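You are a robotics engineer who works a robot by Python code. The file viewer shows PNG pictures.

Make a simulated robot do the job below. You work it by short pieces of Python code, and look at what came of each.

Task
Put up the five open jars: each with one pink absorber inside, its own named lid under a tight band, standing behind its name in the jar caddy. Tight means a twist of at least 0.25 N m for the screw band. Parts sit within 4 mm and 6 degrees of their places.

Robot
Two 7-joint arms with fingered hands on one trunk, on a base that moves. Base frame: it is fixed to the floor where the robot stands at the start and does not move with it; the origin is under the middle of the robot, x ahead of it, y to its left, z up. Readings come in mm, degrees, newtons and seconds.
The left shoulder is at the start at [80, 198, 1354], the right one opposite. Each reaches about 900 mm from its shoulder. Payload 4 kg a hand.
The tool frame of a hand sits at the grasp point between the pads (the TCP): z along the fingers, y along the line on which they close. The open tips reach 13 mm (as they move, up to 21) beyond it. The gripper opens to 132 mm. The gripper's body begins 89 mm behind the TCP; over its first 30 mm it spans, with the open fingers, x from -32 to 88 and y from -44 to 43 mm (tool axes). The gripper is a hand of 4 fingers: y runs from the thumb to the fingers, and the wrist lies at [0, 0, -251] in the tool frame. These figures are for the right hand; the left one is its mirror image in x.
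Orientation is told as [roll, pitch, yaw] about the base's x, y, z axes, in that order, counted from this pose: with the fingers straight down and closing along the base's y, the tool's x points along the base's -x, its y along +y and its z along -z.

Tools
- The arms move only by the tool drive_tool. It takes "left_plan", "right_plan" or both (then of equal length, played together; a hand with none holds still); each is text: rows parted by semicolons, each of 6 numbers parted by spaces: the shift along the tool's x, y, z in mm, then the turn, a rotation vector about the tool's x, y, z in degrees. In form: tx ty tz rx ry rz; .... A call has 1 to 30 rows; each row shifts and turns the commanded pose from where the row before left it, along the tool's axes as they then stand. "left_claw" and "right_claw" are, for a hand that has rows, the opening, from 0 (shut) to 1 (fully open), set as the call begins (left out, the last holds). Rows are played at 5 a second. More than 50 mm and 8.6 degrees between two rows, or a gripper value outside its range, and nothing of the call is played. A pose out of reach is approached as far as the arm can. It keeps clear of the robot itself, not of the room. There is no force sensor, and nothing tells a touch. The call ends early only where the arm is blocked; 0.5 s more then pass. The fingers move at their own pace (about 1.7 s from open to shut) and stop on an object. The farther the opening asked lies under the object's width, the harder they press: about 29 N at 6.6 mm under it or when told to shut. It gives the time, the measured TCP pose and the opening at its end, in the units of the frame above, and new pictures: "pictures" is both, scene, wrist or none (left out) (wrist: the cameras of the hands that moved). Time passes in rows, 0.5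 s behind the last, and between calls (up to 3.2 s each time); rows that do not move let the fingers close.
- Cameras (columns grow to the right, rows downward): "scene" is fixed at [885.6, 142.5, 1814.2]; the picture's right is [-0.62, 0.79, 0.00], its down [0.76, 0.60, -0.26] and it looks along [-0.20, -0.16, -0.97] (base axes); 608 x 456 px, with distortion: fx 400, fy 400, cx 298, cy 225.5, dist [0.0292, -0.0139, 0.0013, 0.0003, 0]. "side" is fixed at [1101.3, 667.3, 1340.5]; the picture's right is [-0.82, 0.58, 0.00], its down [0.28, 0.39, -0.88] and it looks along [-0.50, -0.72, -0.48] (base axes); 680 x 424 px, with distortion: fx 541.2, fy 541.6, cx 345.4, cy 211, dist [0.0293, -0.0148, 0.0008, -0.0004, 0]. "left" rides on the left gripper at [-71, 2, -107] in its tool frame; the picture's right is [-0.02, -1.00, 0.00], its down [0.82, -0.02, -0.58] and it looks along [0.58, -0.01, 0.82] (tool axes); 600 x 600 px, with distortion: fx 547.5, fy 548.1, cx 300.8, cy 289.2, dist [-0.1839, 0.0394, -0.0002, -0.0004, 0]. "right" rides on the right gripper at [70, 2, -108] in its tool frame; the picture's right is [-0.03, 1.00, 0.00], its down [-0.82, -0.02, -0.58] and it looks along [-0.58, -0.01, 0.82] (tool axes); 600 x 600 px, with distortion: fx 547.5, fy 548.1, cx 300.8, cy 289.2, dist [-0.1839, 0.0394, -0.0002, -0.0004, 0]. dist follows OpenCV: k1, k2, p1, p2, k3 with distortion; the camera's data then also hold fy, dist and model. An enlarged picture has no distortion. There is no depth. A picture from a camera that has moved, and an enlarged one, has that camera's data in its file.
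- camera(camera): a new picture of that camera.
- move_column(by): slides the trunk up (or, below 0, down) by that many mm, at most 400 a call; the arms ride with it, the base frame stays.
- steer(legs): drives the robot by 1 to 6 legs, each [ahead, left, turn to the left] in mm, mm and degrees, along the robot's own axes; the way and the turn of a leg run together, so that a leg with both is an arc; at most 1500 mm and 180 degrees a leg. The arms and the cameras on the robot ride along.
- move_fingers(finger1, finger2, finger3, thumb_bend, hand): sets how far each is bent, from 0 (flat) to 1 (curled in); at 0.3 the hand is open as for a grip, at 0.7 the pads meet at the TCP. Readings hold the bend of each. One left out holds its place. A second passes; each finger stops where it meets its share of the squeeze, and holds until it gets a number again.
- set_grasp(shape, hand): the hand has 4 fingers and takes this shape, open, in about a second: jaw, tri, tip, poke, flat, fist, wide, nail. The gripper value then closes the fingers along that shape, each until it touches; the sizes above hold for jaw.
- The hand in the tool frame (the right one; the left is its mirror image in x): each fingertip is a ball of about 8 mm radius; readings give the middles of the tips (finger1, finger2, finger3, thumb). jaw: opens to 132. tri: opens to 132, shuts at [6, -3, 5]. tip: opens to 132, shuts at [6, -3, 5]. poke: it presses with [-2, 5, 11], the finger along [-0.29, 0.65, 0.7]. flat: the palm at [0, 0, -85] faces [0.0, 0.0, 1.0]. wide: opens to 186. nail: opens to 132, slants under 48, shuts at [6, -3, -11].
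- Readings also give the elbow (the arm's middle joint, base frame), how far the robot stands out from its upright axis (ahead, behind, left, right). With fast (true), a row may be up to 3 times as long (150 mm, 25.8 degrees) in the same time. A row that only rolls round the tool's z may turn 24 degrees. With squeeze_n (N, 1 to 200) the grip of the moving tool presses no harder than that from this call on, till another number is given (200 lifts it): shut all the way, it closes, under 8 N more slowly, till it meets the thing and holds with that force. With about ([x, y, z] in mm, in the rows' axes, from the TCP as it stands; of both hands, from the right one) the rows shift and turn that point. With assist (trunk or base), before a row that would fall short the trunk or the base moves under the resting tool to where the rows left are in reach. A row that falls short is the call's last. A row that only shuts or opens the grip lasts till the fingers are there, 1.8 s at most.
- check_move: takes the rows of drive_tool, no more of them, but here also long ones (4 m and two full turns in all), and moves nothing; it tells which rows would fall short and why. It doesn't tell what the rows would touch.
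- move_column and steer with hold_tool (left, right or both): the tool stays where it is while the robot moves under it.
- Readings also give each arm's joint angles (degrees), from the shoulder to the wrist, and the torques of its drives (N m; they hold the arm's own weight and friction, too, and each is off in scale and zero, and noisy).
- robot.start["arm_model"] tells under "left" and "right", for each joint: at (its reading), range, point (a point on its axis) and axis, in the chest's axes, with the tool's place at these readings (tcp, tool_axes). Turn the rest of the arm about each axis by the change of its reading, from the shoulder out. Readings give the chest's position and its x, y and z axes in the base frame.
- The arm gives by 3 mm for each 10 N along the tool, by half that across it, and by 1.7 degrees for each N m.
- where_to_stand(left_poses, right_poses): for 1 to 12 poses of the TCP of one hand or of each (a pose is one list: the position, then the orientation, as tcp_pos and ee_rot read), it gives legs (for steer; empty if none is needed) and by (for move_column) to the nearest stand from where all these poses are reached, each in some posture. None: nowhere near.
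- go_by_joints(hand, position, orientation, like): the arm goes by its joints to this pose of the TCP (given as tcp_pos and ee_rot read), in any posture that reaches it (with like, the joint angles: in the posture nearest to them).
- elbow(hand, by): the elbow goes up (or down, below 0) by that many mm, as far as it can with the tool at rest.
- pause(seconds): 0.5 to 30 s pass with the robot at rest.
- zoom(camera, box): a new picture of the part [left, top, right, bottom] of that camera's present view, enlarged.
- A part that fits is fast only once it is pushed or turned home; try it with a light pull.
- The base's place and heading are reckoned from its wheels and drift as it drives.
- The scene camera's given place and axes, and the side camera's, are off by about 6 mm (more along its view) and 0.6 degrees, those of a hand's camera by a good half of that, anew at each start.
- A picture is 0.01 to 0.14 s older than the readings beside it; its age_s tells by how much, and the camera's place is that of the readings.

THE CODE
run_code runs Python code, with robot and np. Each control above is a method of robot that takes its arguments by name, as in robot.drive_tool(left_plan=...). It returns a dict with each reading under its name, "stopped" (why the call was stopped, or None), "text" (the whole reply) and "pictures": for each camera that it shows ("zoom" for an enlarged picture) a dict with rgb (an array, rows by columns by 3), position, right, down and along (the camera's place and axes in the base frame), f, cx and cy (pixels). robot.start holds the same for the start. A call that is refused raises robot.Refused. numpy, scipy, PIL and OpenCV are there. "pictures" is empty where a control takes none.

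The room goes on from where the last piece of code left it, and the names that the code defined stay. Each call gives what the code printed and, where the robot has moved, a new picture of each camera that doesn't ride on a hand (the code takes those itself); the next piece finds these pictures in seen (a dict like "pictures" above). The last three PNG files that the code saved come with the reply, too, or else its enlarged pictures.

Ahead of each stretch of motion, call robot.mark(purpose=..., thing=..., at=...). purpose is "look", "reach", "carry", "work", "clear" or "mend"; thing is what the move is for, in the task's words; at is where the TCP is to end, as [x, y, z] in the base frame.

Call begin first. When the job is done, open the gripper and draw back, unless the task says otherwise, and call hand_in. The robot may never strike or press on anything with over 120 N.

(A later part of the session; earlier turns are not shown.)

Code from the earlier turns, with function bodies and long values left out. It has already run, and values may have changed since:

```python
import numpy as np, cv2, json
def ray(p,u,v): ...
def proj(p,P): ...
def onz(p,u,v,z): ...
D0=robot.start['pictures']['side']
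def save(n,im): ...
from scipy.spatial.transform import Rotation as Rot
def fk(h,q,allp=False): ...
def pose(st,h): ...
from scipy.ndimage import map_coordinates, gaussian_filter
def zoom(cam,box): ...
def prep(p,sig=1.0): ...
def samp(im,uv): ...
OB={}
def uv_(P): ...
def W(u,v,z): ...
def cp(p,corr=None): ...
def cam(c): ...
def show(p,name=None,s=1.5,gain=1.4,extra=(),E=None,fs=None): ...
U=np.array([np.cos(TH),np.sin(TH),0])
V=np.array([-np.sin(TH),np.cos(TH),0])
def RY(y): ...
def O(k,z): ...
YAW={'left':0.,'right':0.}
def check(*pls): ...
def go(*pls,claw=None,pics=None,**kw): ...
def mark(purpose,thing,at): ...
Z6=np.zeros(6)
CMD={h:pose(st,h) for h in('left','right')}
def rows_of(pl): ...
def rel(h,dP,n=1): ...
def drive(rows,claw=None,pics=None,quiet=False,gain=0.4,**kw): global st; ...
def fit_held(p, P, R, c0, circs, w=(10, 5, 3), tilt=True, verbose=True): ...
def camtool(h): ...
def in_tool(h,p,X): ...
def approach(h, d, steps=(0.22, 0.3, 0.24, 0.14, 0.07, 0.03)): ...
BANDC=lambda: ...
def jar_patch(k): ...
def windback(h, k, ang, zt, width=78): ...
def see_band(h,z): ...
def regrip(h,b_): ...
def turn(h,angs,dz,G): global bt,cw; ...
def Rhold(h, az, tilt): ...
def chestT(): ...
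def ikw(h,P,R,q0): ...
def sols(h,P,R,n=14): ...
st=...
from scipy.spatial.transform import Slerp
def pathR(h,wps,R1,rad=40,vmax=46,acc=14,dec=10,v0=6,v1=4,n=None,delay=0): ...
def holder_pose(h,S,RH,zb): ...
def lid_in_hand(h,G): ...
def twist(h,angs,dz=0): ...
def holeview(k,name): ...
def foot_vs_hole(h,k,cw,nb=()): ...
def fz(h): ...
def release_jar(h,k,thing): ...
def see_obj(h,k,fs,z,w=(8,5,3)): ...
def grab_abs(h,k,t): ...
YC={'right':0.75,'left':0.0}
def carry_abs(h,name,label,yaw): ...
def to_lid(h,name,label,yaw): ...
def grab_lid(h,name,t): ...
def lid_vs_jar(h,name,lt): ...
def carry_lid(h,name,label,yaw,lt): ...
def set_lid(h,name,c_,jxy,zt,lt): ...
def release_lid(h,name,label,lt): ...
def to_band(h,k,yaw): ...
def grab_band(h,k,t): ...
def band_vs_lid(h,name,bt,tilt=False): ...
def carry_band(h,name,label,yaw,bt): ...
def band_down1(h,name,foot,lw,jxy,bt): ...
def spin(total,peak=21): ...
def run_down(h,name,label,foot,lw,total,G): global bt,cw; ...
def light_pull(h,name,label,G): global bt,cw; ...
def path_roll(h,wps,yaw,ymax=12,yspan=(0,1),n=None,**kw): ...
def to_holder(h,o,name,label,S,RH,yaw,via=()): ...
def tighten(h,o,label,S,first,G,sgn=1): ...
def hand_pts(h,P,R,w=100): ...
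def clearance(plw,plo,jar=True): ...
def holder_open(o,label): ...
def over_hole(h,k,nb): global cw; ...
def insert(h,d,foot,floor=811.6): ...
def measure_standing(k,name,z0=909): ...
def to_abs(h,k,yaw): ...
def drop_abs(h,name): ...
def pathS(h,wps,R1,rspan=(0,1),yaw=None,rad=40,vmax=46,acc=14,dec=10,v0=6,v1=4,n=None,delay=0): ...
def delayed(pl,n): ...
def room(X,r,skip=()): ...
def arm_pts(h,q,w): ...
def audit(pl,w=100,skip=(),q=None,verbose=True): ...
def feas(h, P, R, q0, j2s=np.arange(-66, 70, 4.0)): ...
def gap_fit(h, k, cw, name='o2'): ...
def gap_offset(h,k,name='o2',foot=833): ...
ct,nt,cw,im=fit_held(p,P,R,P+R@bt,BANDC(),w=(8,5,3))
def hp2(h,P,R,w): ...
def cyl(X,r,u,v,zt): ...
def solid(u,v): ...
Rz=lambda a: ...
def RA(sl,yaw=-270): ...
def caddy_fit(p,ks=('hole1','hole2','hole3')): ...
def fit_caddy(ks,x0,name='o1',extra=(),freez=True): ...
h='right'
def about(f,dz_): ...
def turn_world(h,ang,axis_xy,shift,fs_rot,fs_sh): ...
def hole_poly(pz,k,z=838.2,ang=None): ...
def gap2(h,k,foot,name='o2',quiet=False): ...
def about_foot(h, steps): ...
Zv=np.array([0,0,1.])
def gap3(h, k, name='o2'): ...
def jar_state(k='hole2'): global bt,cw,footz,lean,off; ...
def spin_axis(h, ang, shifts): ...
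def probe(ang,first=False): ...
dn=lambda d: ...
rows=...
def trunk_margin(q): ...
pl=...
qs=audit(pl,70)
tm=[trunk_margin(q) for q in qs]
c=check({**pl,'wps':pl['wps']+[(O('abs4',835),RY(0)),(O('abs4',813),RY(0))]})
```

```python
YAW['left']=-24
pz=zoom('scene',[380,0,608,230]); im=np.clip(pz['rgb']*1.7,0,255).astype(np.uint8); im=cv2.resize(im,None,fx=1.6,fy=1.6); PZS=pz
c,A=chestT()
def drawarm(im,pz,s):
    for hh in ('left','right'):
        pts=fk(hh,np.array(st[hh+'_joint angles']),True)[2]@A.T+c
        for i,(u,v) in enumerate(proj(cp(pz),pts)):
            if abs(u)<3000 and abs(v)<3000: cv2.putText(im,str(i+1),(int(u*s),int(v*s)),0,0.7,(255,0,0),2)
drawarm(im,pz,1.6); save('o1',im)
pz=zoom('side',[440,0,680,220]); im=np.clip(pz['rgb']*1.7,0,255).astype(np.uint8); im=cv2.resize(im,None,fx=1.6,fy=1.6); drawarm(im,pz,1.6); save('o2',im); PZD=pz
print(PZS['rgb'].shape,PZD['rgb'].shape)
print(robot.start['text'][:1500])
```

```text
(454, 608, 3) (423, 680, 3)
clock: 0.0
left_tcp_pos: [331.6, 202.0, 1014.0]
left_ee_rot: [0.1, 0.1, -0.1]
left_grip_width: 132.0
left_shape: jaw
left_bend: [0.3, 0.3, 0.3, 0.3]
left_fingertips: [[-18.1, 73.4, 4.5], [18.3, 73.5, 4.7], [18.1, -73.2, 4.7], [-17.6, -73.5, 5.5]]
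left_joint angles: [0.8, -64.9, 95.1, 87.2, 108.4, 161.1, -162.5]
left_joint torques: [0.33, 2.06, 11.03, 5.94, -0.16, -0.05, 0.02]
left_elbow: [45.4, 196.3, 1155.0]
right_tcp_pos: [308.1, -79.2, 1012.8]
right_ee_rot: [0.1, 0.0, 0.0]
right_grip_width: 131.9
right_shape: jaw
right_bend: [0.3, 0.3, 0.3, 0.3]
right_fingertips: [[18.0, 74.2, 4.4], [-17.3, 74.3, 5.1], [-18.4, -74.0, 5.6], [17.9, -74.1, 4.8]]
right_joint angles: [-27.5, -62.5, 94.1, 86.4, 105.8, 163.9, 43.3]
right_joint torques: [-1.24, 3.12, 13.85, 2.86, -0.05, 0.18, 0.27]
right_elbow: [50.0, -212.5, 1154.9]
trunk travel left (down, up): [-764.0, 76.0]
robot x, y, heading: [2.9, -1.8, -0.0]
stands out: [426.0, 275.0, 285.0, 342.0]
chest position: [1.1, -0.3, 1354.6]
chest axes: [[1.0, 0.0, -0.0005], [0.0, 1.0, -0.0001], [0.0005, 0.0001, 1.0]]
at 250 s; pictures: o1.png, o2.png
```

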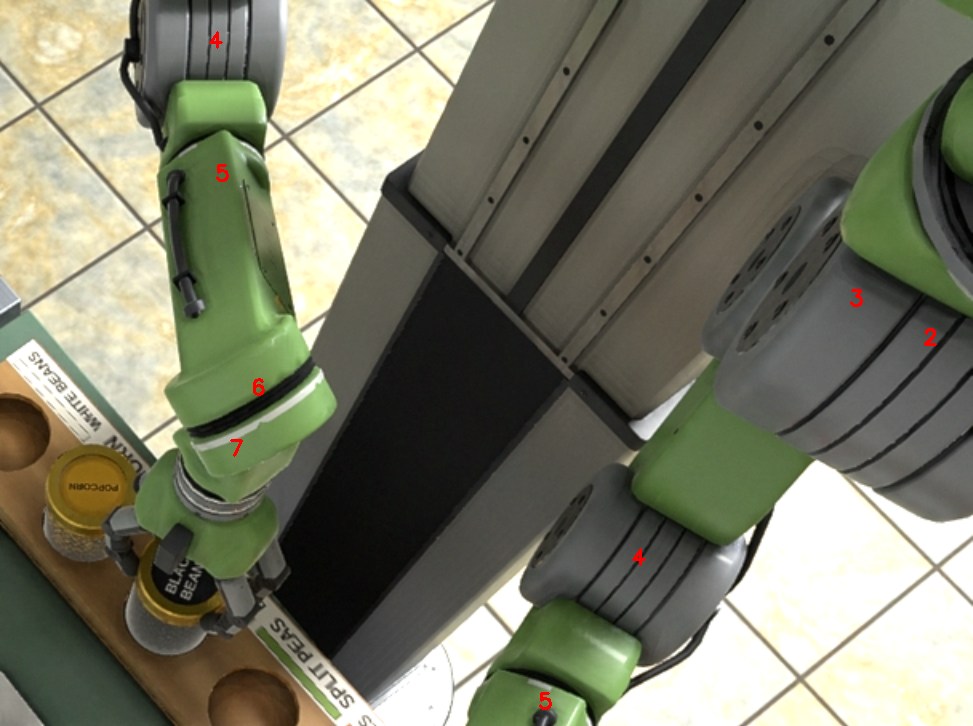

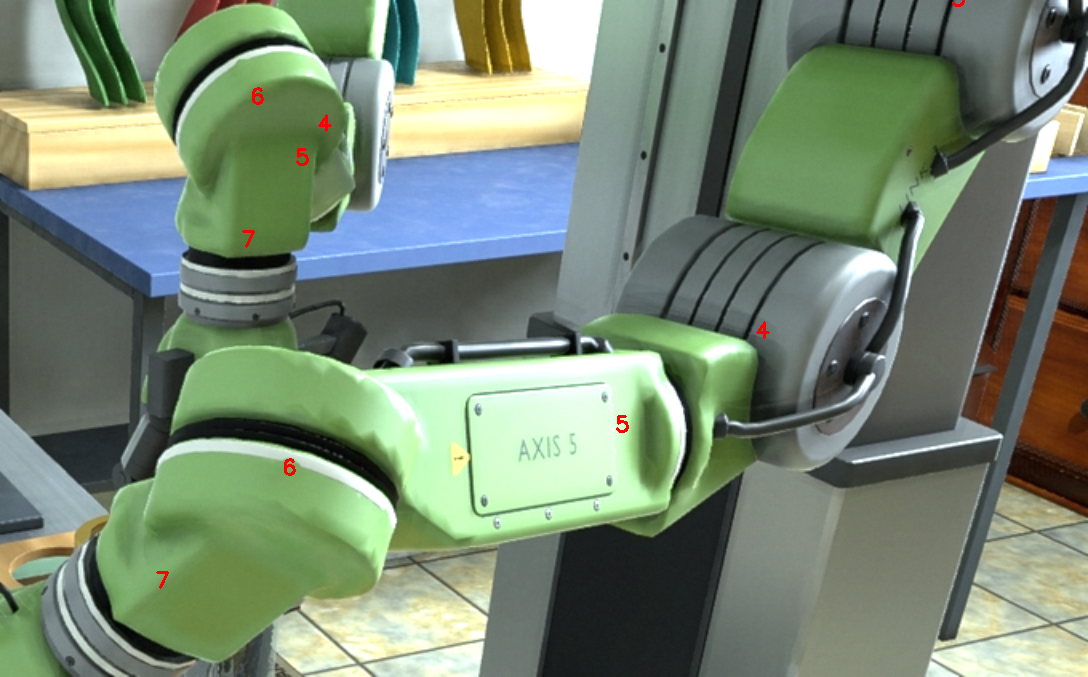

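```python
def tri2(pa,ua,pb,ub):
    o1,d1=ray(cp(pa),*ua); o2,d2=ray(cp(pb),*ub); t=np.linalg.lstsq(np.stack([d1,-d2],1),o2-o1,rcond=None)[0]; X=(o1+d1*t[0]+o2+d2*t[1])/2
    return np.r_[uv_(X),X[2]].round(0),round(float(np.linalg.norm(o1+d1*t[0]-o2-d2*t[1])),1)
print('collar front-left',tri2(PZS,(645/1.6,442/1.6),PZD,(850/1.6,465/1.6)))
print('collar front-right',tri2(PZS,(385/1.6,180/1.6),PZD,(528/1.6,316/1.6)))
for z in (1040,1050):
    for px in ((632,418),(408,193)): X=onz(cp(PZS),px[0]/1.6,px[1]/1.6,z); print(z,uv_(X).round(0))
print(uv_(st['chest position']))
```

```text
collar front-left (array([ 200.,  303., 1002.]), 0.9)
collar front-right (array([ 206.,   30., 1004.]), 0.4)
1040 [223. 287.]
1040 [227.  62.]
1050 [231. 288.]
1050 [235.  66.]
[267.16 166.47]
at 250 s; pictures: none, as the robot has not moved
```

```python
def trunk_margin(q):
    j1,j2=np.radians(q[:2]); rad=152*np.cos(j1)+72*np.sin(j1)-168*np.sin(-j2)-51; axl=-(152*np.sin(j1)-72*np.cos(j1))-62
    return round(float(np.hypot(max(rad,0),max(axl,0)) if max(rad,axl)>0 else max(rad,axl)))
CMD['left']=pose(st,'left')
pl=pathS('left',[W(790,338,922),W(790,345,915)],RY(0),rspan=(0.15,1),yaw=0,rad=20,vmax=26,acc=5,dec=3,v0=9,v1=1,n=8)
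P0_=CMD['left'][0]; fs_=[0.3,0.6,0.82,0.94,1,1,1,1]
pl['wps']=[(P0_+(W(790,345,915)-P0_)*fs_[min(i,7)],R) for i,(P,R) in enumerate(pl['wps'])]
qs=audit(pl,60); tm=[trunk_margin(q) for q in qs]; print(tm,[round(q[0]) for q in qs],[round(q[1]) for q in qs]); assert min(tm)>=4
go(pl,pics='wrist'); print(trunk_margin(st['left_joint angles']))
show(st['pictures']['left'],'o1'); PL1=st['pictures']['left']; STL1=st
```

```text
left n 8 end q [  -3.  -10.   76.   34.   43. -123.  135.] err 0.0 {'jar_white': (39, 7), 'jar_peas': (58, 4)}
[10, 18, 25, 31, 37, 45, 57, 70] [18, 15, 11, 8, 5, 2, -1, -3] [-39, -35, -31, -28, -24, -20, -15, -10]
left meas-cmd [ 1.37  1.8  -0.2 ] [0.05 0.19 0.02]
left uvz [790.88 347.09 914.8 ] rpy [0.   0.2  0.02] w 59.3 q [-2.5, -10.6, 77.3, 31.9, 42.2, -122.3, 134.4] 
   tq [0.82, 11.03, 13.81, 6.57, -0.07, 0.01, -0.09] tips [[-18.5, 37.4, 4.8], [18.1, 38.1, 4.6], [18.4, -38.1, 4.6], [-18.1, -38.7, 5.4]]
clock 252.9 stopped None chest z 1355.4
left rows 8 err [ 1.37  1.8  -0.2 ]
69
at 253 s; pictures: scene, side, o1.png
```

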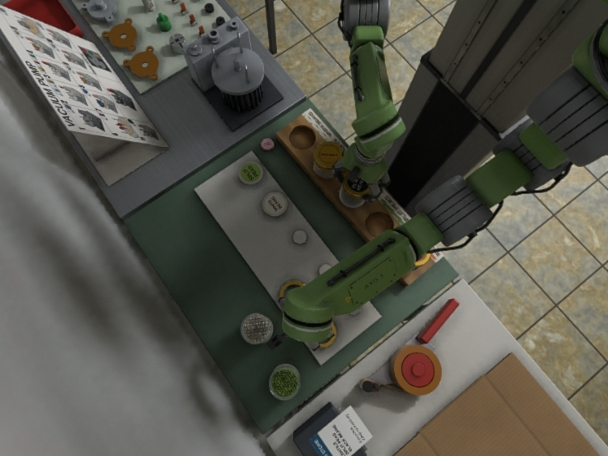

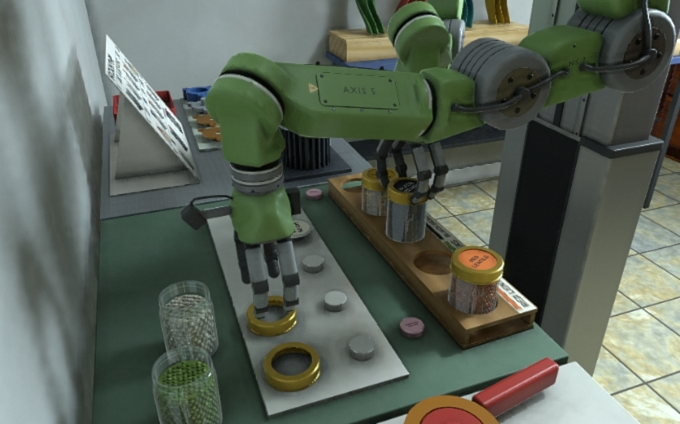

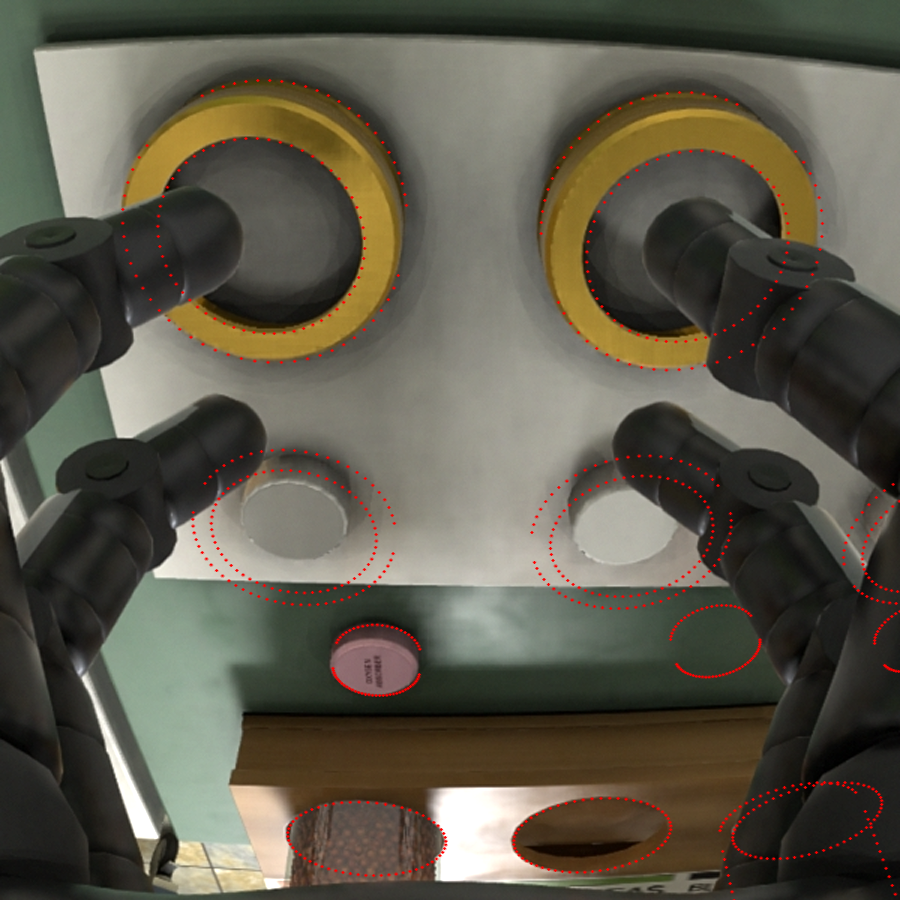

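```python
u,v=proj(cp(D0),O('hole2',865))[0]; pz=zoom('side',[u-48,v-44,u+48,v+36]); q=cp(pz); im=cv2.resize(np.clip(pz['rgb']*2.0,0,255).astype(np.uint8),None,fx=1.7,fy=1.7); save('o1',im)
u,v=proj(cp(D0),O('hole2',838))[0]; pz=zoom('side',[u-30,v-19,u+30,v+19]); q=cp(pz); im=cv2.resize(np.clip(pz['rgb']*2.0,0,255).astype(np.uint8),None,fx=1.7,fy=1.7); save('o2',im)
p=cam('right'); pz=zoom('right',[150,20,450,400]); save('o3',cv2.resize(np.clip(pz['rgb']*1.6,0,255).astype(np.uint8),None,fx=1.5,fy=1.5))
```

```text
at 253 s; pictures: o1.png, o2.png, o3.png
```

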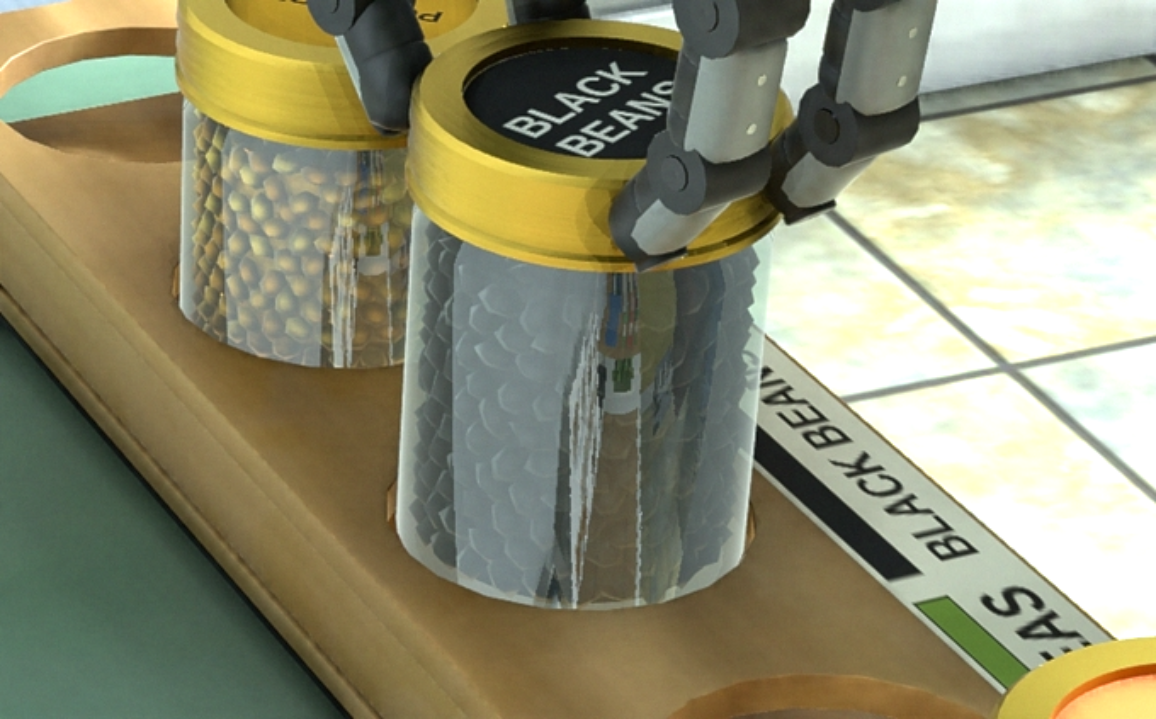

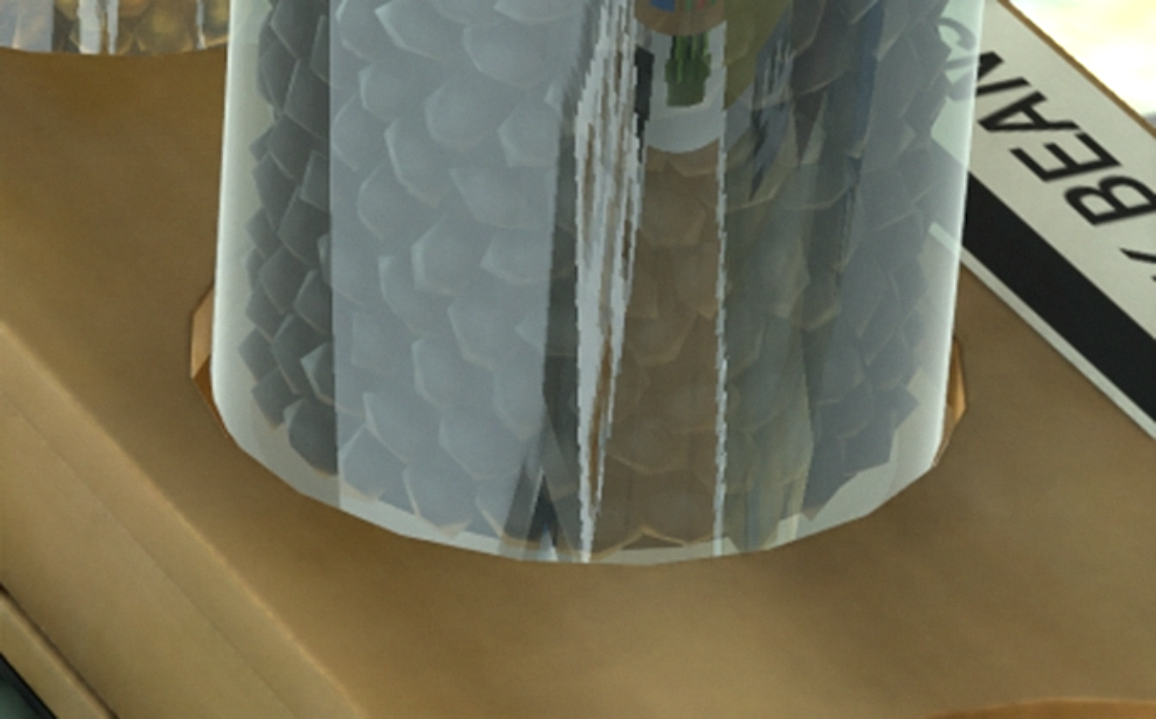

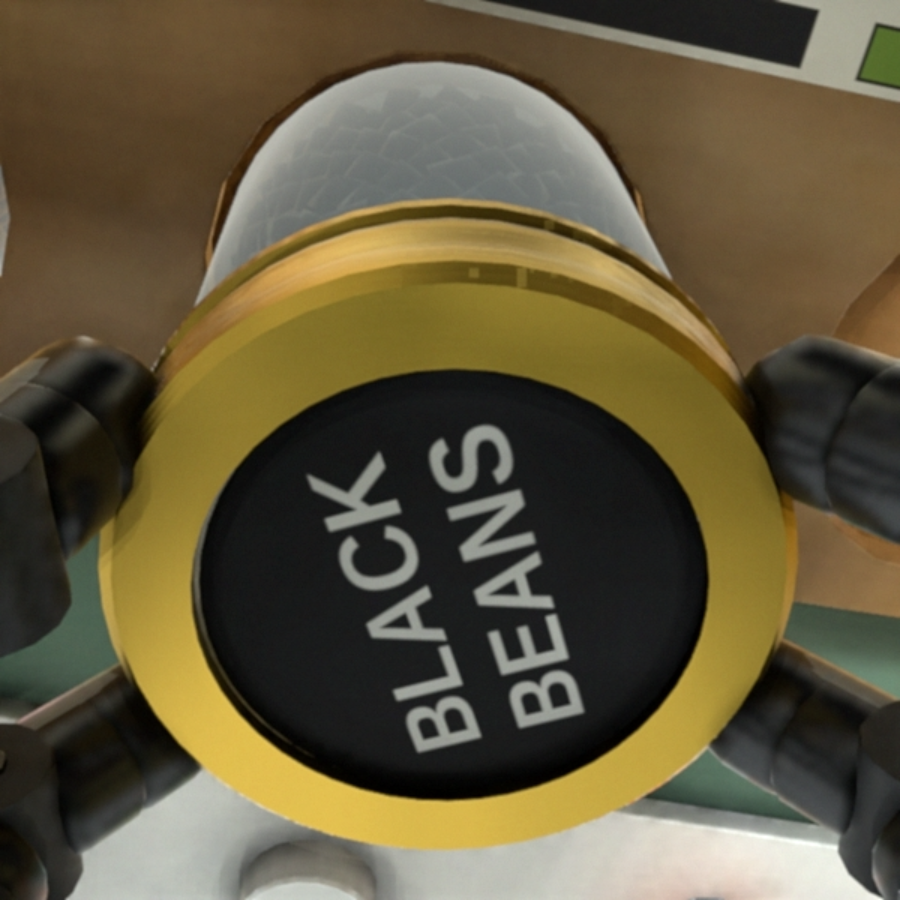

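```python
h='right'; CMD[h]=pose(st,h); z0=0; tq0=np.array(st[h+'_joint torques'])
def side_top(k='hole2',z=931):
    u,v=proj(cp(D0),O(k,z-8))[0]; return zoom('side',[u-34,v-24,u+34,v+24])
sa=side_top()
drive({h:[Z6]*2},claw={h:68},pics='wrist',gain=0)
sb=side_top(); save('o1',np.clip(np.hstack([sa['rgb'],sb['rgb']])*1.8,0,255).astype(np.uint8))
p=jar_state()
```

```text
right meas-cmd [ 0.  -2.3 -0.6] [ 0.1 -0.1 -0.2]
right uvz [498.39 167.9  928.8 ] rpy [ 1.5  -1.4  14.72] w 67.3 q [-52.6, -55.9, 71.8, 94.1, 127.9, 138.0, 75.7] 
   tq [-1.29, 3.21, 13.03, 3.23, -0.07, 0.13, 0.2] tips [[17.8, 41.6, 4.7], [-17.9, 41.3, 5.2], [-18.4, -41.7, 5.3], [19.5, -42.3, 5.5]]
clock 254.5 stopped None chest z 1355.5
held: centre in tool [ 0.97  2.02 -2.17] tilt in tool (deg) [-1.33  2.21] world [523.47  40.46 930.99] world tilt [-0.07  0.71] med px 0.24 n 96
bt [ 1.63  1.69 -2.41] foot z 832.6 give -0.6 dtq [-0.8   0.39 -1.17 -0.42  0.42  0.33  0.02]
foot - hole in UV [ 0.03 -0.06] hole shift [0.18 0.47] res jar 0.07 hole 0.05 127
lean UV deg [-0.59  0.43]
at 255 s; pictures: scene, side, o1.png, o2.png, o3.png
```

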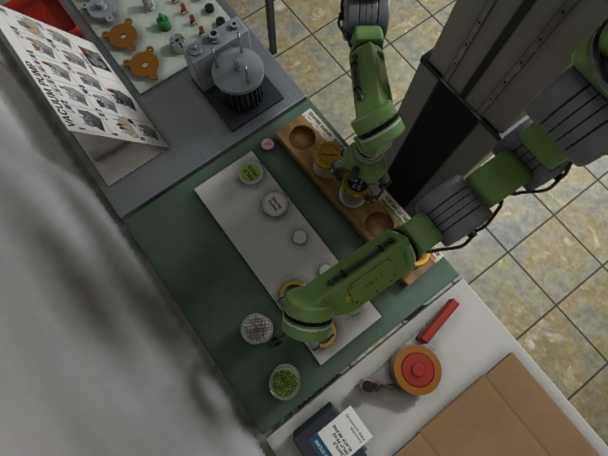

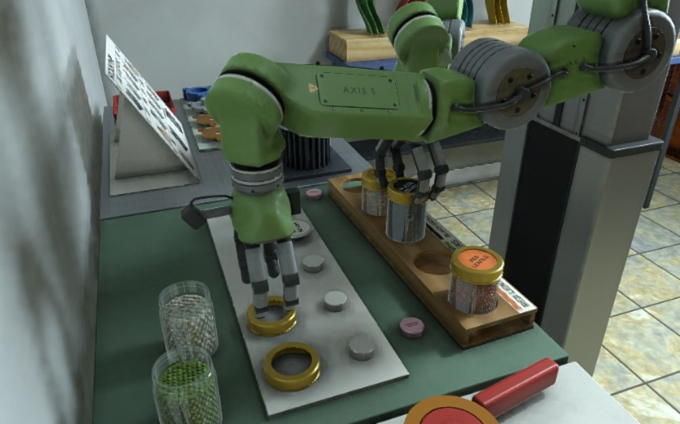

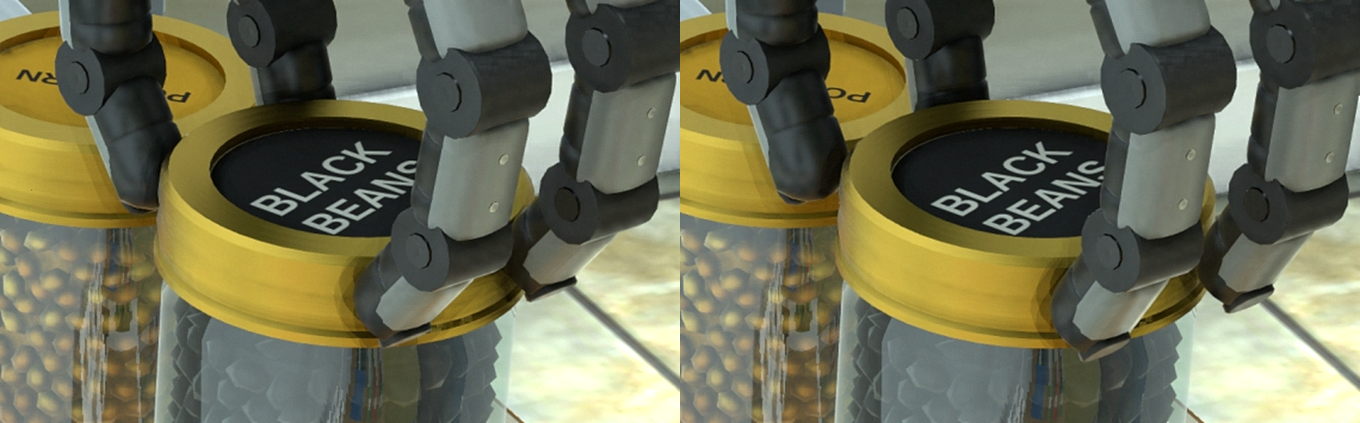

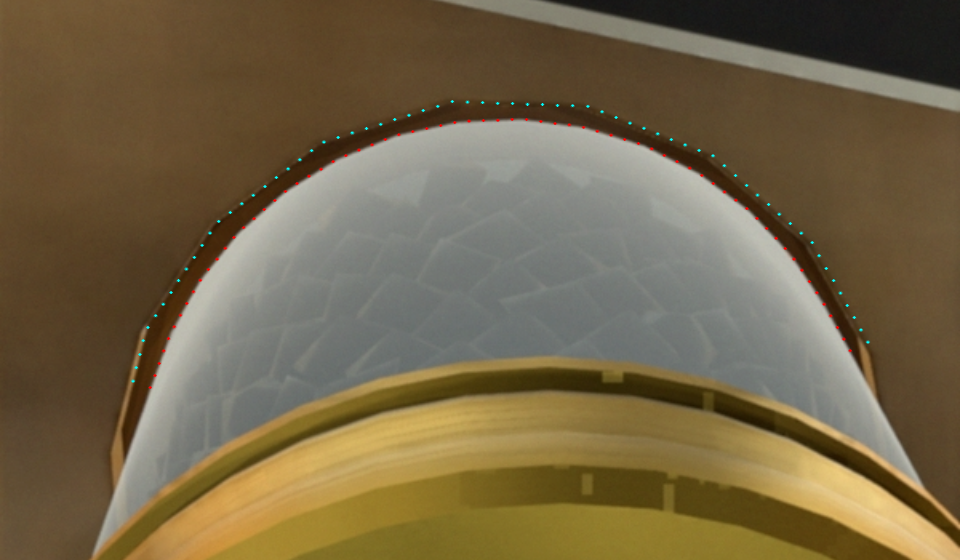

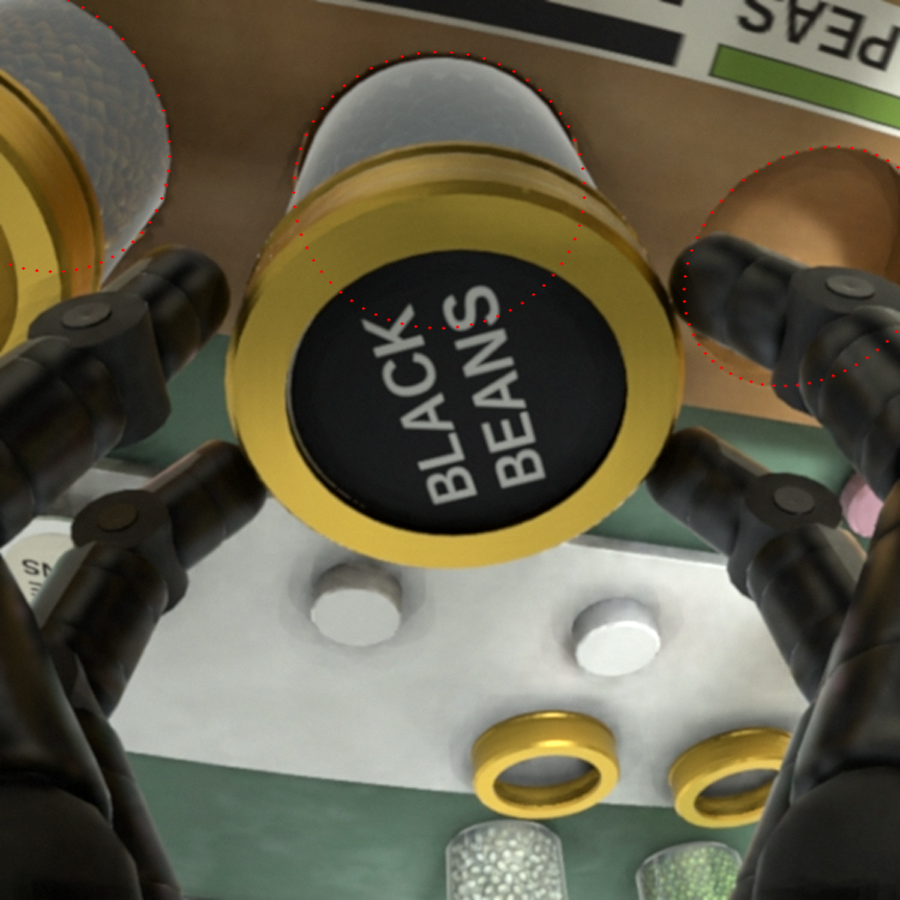

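```python
mark('work','black bean jar, pressed into its snug hole',O('hole2',921))
P0_,R0_=CMD[h]; top=np.r_[cw[:2],931.0]; Rv=RY(15); Pt=top+[0,0,13.0]-Rv@np.array([1.1,0.4,0])
mid=Slerp([0,1],Rot.from_matrix([R0_,Rv]))([0.3,0.7]).as_matrix()
drive({h:rows_of(dict(h=h,wps=[(P0_+[0,0,7],mid[0]),(0.5*(P0_+Pt)*[1,1,0]+[0,0,Pt[2]+1],mid[1]),(Pt+[0,0,3],Rv)]))},gain=0,quiet=True)
drive({h:[Z6]+rel(h,[0,0,-1.5])},claw={h:35},pics='wrist',gain=0); YAW[h]=15
p=st['pictures'][h]; save('o1',np.clip(cv2.resize(p['rgb'],None,fx=1.5,fy=1.5)*1.4,0,255).astype(np.uint8))
save('o2',np.clip(side_top(z=940)['rgb']*1.8,0,255).astype(np.uint8))
```

```text
right meas-cmd [ 1.83 -0.47  0.1 ] [ 0.2   0.   -0.18]
right uvz [499.95 169.44 945.6 ] rpy [ 0.2   0.   14.82] w 33.8 q [-52.5, -57.5, 78.3, 90.4, 123.2, 144.1, 70.9] 
   tq [-1.54, 2.36, 12.1, 2.51, -0.26, 0.12, 0.21] tips [[17.8, 25.0, 4.9], [-17.9, 24.6, 5.1], [-17.7, -23.3, 4.4], [17.2, -24.6, 4.9]]
clock 257.1 stopped None chest z 1355.5
at 257 s; pictures: scene, side, o1.png, o2.png
```

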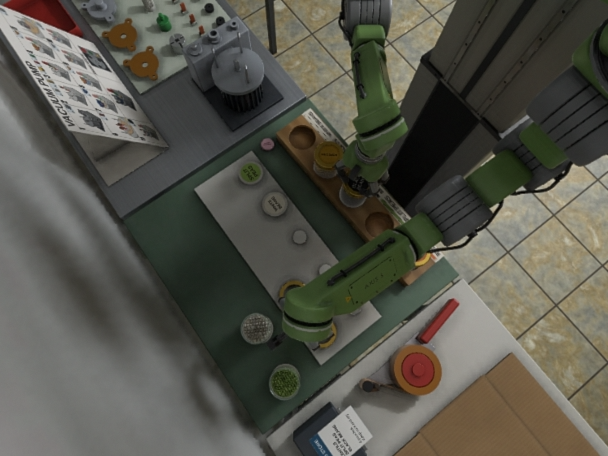

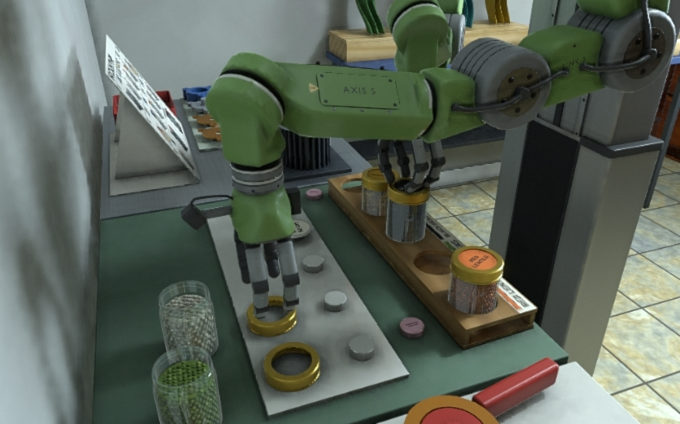

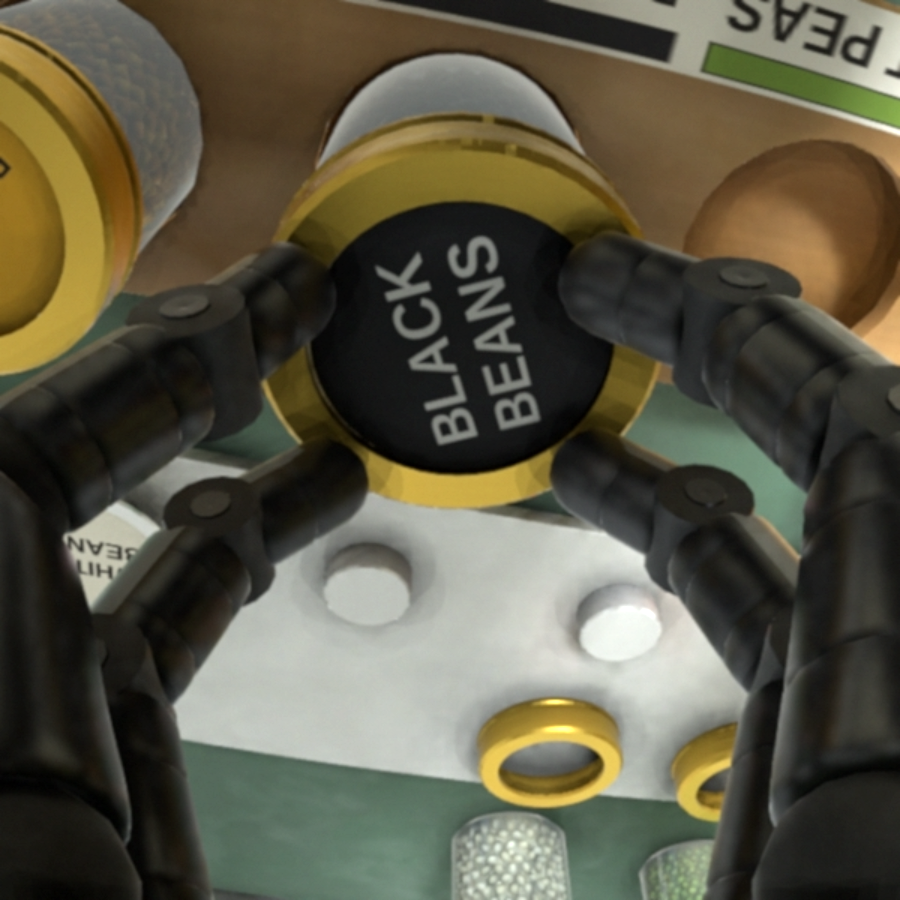

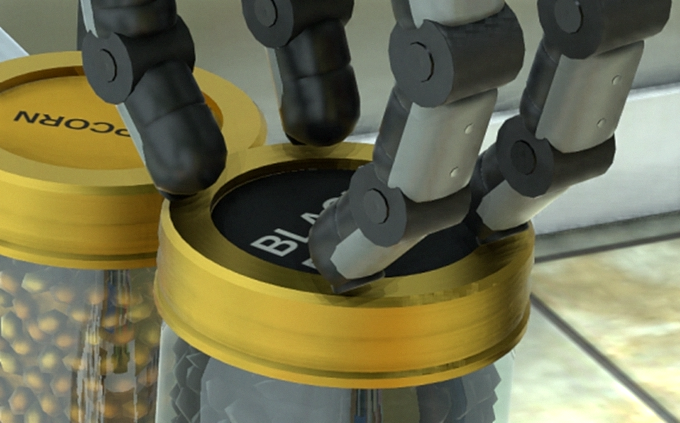

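```python
def band_side(k='hole2',z=931,name='o1'):
    # height of the band's lower front edge, from the side camera
    u,v=proj(cp(D0),O(k,z-18))[0]; pz=zoom('side',[u-40,v-26,u+40,v+30]); q=cp(pz); im=prep(pz); d=q['position']-O(k,z); az=np.arctan2(d[1],d[0])
    zs=np.arange(z-50,z-10,0.1); out=[]
    for a in np.radians([-25,-10,5,20]):
        X=np.c_[np.full(len(zs),OB[k][0]+36.5*np.cos(az+a)),np.full(len(zs),OB[k][1]+36.5*np.sin(az+a)),zs]; G_=samp(im,proj(q,X)); y=G_[:,0]-G_[:,2]
        out.append(zs[np.gradient(gaussian_filter(y,2)).argmax()])
    save(name,cv2.resize(np.clip(pz['rgb']*1.8,0,255).astype(np.uint8),None,fx=1.3,fy=1.3)); print('band top by its lower edge',(np.array(out)+18.5).round(1)); return np.median(out)+18.5
b0=band_side()
bt=np.array([0,0,13.0])
rows=about_foot(h,[(dn(4),(0,0)),(dn(9),(0,0)),(dn(14),(0,0)),(dn(17),(0,0)),(dn(17),(0,1.5)),(dn(17),(0,2.2)),(dn(17),(0,0.3)),(dn(17),(0,-1.6)),(dn(17),(0,-2.2)),(dn(17),(1.3,-0.8)),(dn(17),(1.8,0)),(dn(17),(0,0)),(dn(17),(-1.8,0)),(dn(17),(-0.6,0)),(dn(17),(0,0))])
drive({h:rows},pics='wrist',gain=0); b1=band_side()
save('o2',np.clip(cv2.resize(st['pictures'][h]['rgb'],None,fx=1.5,fy=1.5)*1.4,0,255).astype(np.uint8))
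```

```text
band top by its lower edge [931.5 931.3 931.  930.5]
right meas-cmd [ 1.17  1.34 16.3 ] [ 0.21 -1.1  -0.38]
right uvz [498.36 168.82 944.8 ] rpy [ 0.2  -1.1  14.62] w 37.9 q [-53.1, -56.6, 76.4, 91.7, 122.9, 143.5, 71.9] 
   tq [-0.29, -5.15, -7.15, -4.55, -0.26, -0.59, 0.02] tips [[17.8, 27.1, 4.3], [-18.1, 25.5, 5.0], [-17.8, -28.9, 4.5], [17.6, -25.5, 4.8]]
clock 260.6 stopped None chest z 1356.2
band top by its lower edge [932.5 932.2 931.8 931.4]
at 261 s; pictures: scene, side, o1.png, o2.png
```

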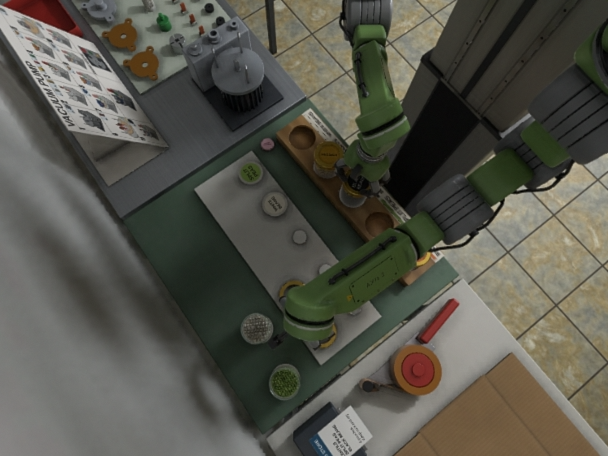

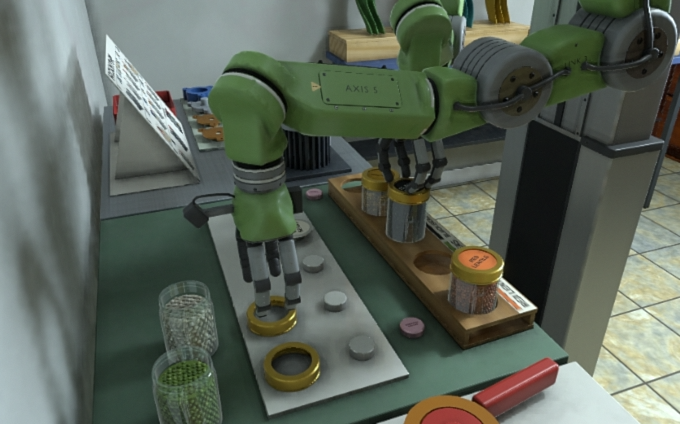

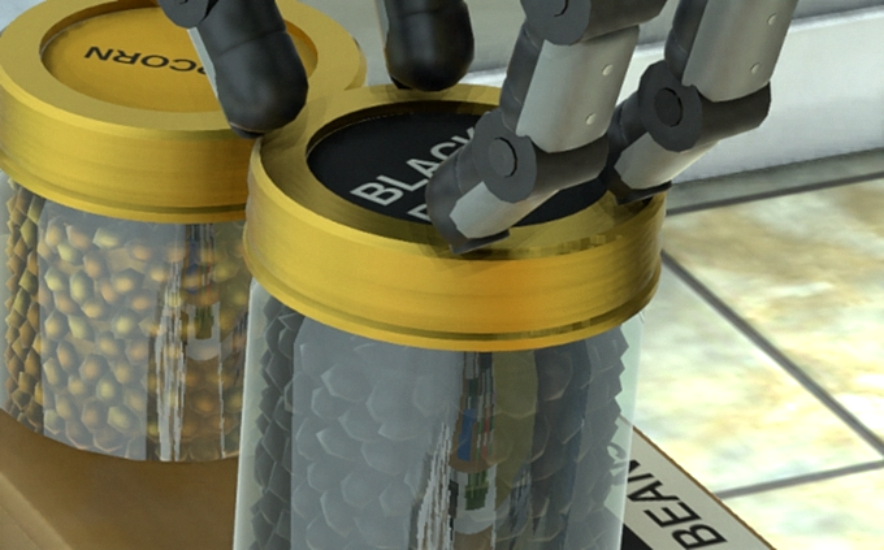

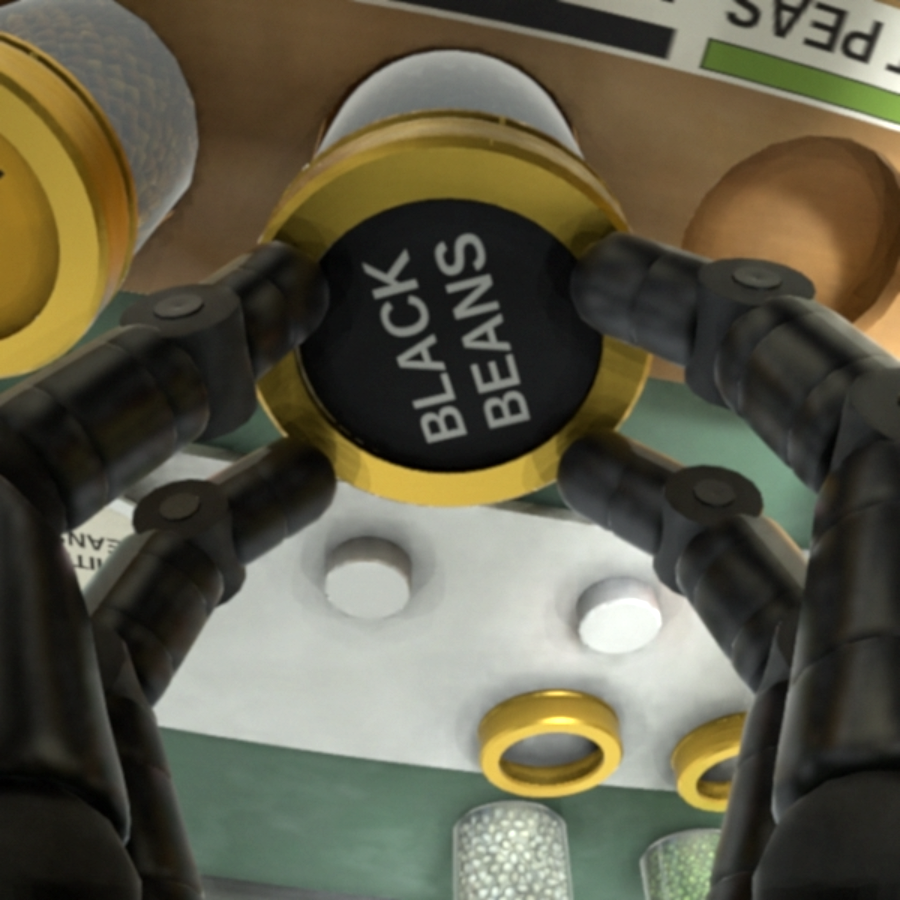

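```python
mark('mend','black bean jar, lifted out of its hole',O('hole2',930))
drive({h:rel(h,-dn(7))+rel(h,-dn(7))+rel(h,-dn(3)+2*Zv)},gain=0,quiet=True)
drive({h:[Z6]},claw={h:70},pics='wrist',gain=0.3,quiet=True)
p=st['pictures'][h]; P,R=pose(st,h); camtool(h); ct,nt,cw,im=fit_held(p,P,R,np.r_[523.5,40,931],BANDC(),w=(14,7,3)); t=in_tool(h,p,cw); print(t); save('o1',im)
drive({h:approach(h,np.array([(t[0]-0.8)*.85,(t[1]-YC[h])*.85,t[2]+1.7]),steps=(0.4,0.35,0.2,0.05))},gain=0.3,quiet=True)
drive({h:[Z6]*2},claw={h:0},squeeze_n=200,gain=0.3,pics='wrist')
bt=np.array([1,0.5,-1.7]); z0=fz(h); tq0=np.array(st[h+'_joint torques']); p=jar_state()
```

```text
held: centre in tool [ 5.16  0.77 18.08] tilt in tool (deg) [2.02 0.38] world [520.33  40.21 929.23] world tilt [-2.02  0.06] med px 0.18 n 96
[ 4.34  1.21 16.11]
right meas-cmd [ 0.49 -1.44 -1.26] [0.08 0.07 0.08]
right uvz [496.45 167.4  928.3 ] rpy [ 0.2   0.1  15.12] w 57.9 q [-53.3, -55.1, 72.8, 92.2, 124.7, 141.7, 73.2] 
   tq [-2.12, 3.13, 14.17, 3.73, 0.11, 0.26, 0.21] tips [[18.1, 37.2, 4.9], [-18.1, 37.3, 5.5], [-18.0, -36.1, 5.0], [19.0, -36.7, 5.1]]
clock 264.7 stopped None chest z 1355.4
held: centre in tool [ 2.35  1.44 -1.47] tilt in tool (deg) [ 2.02 -0.08] world [520.14  39.91 929.77] world tilt [-1.92 -0.3 ] med px 0.26 n 96
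bt [ 1.26  1.04 -1.28] foot z 831.2 give 0.0 dtq [0. 0. 0. 0. 0. 0. 0.]
foot - hole in UV [-0.2   0.46] hole shift [-0.59  0.63] res jar 0.05 hole 0.04 113
lean UV deg [-1.89 -0.72]
at 265 s; pictures: scene, side, o1.png, o2.png, o3.png
```

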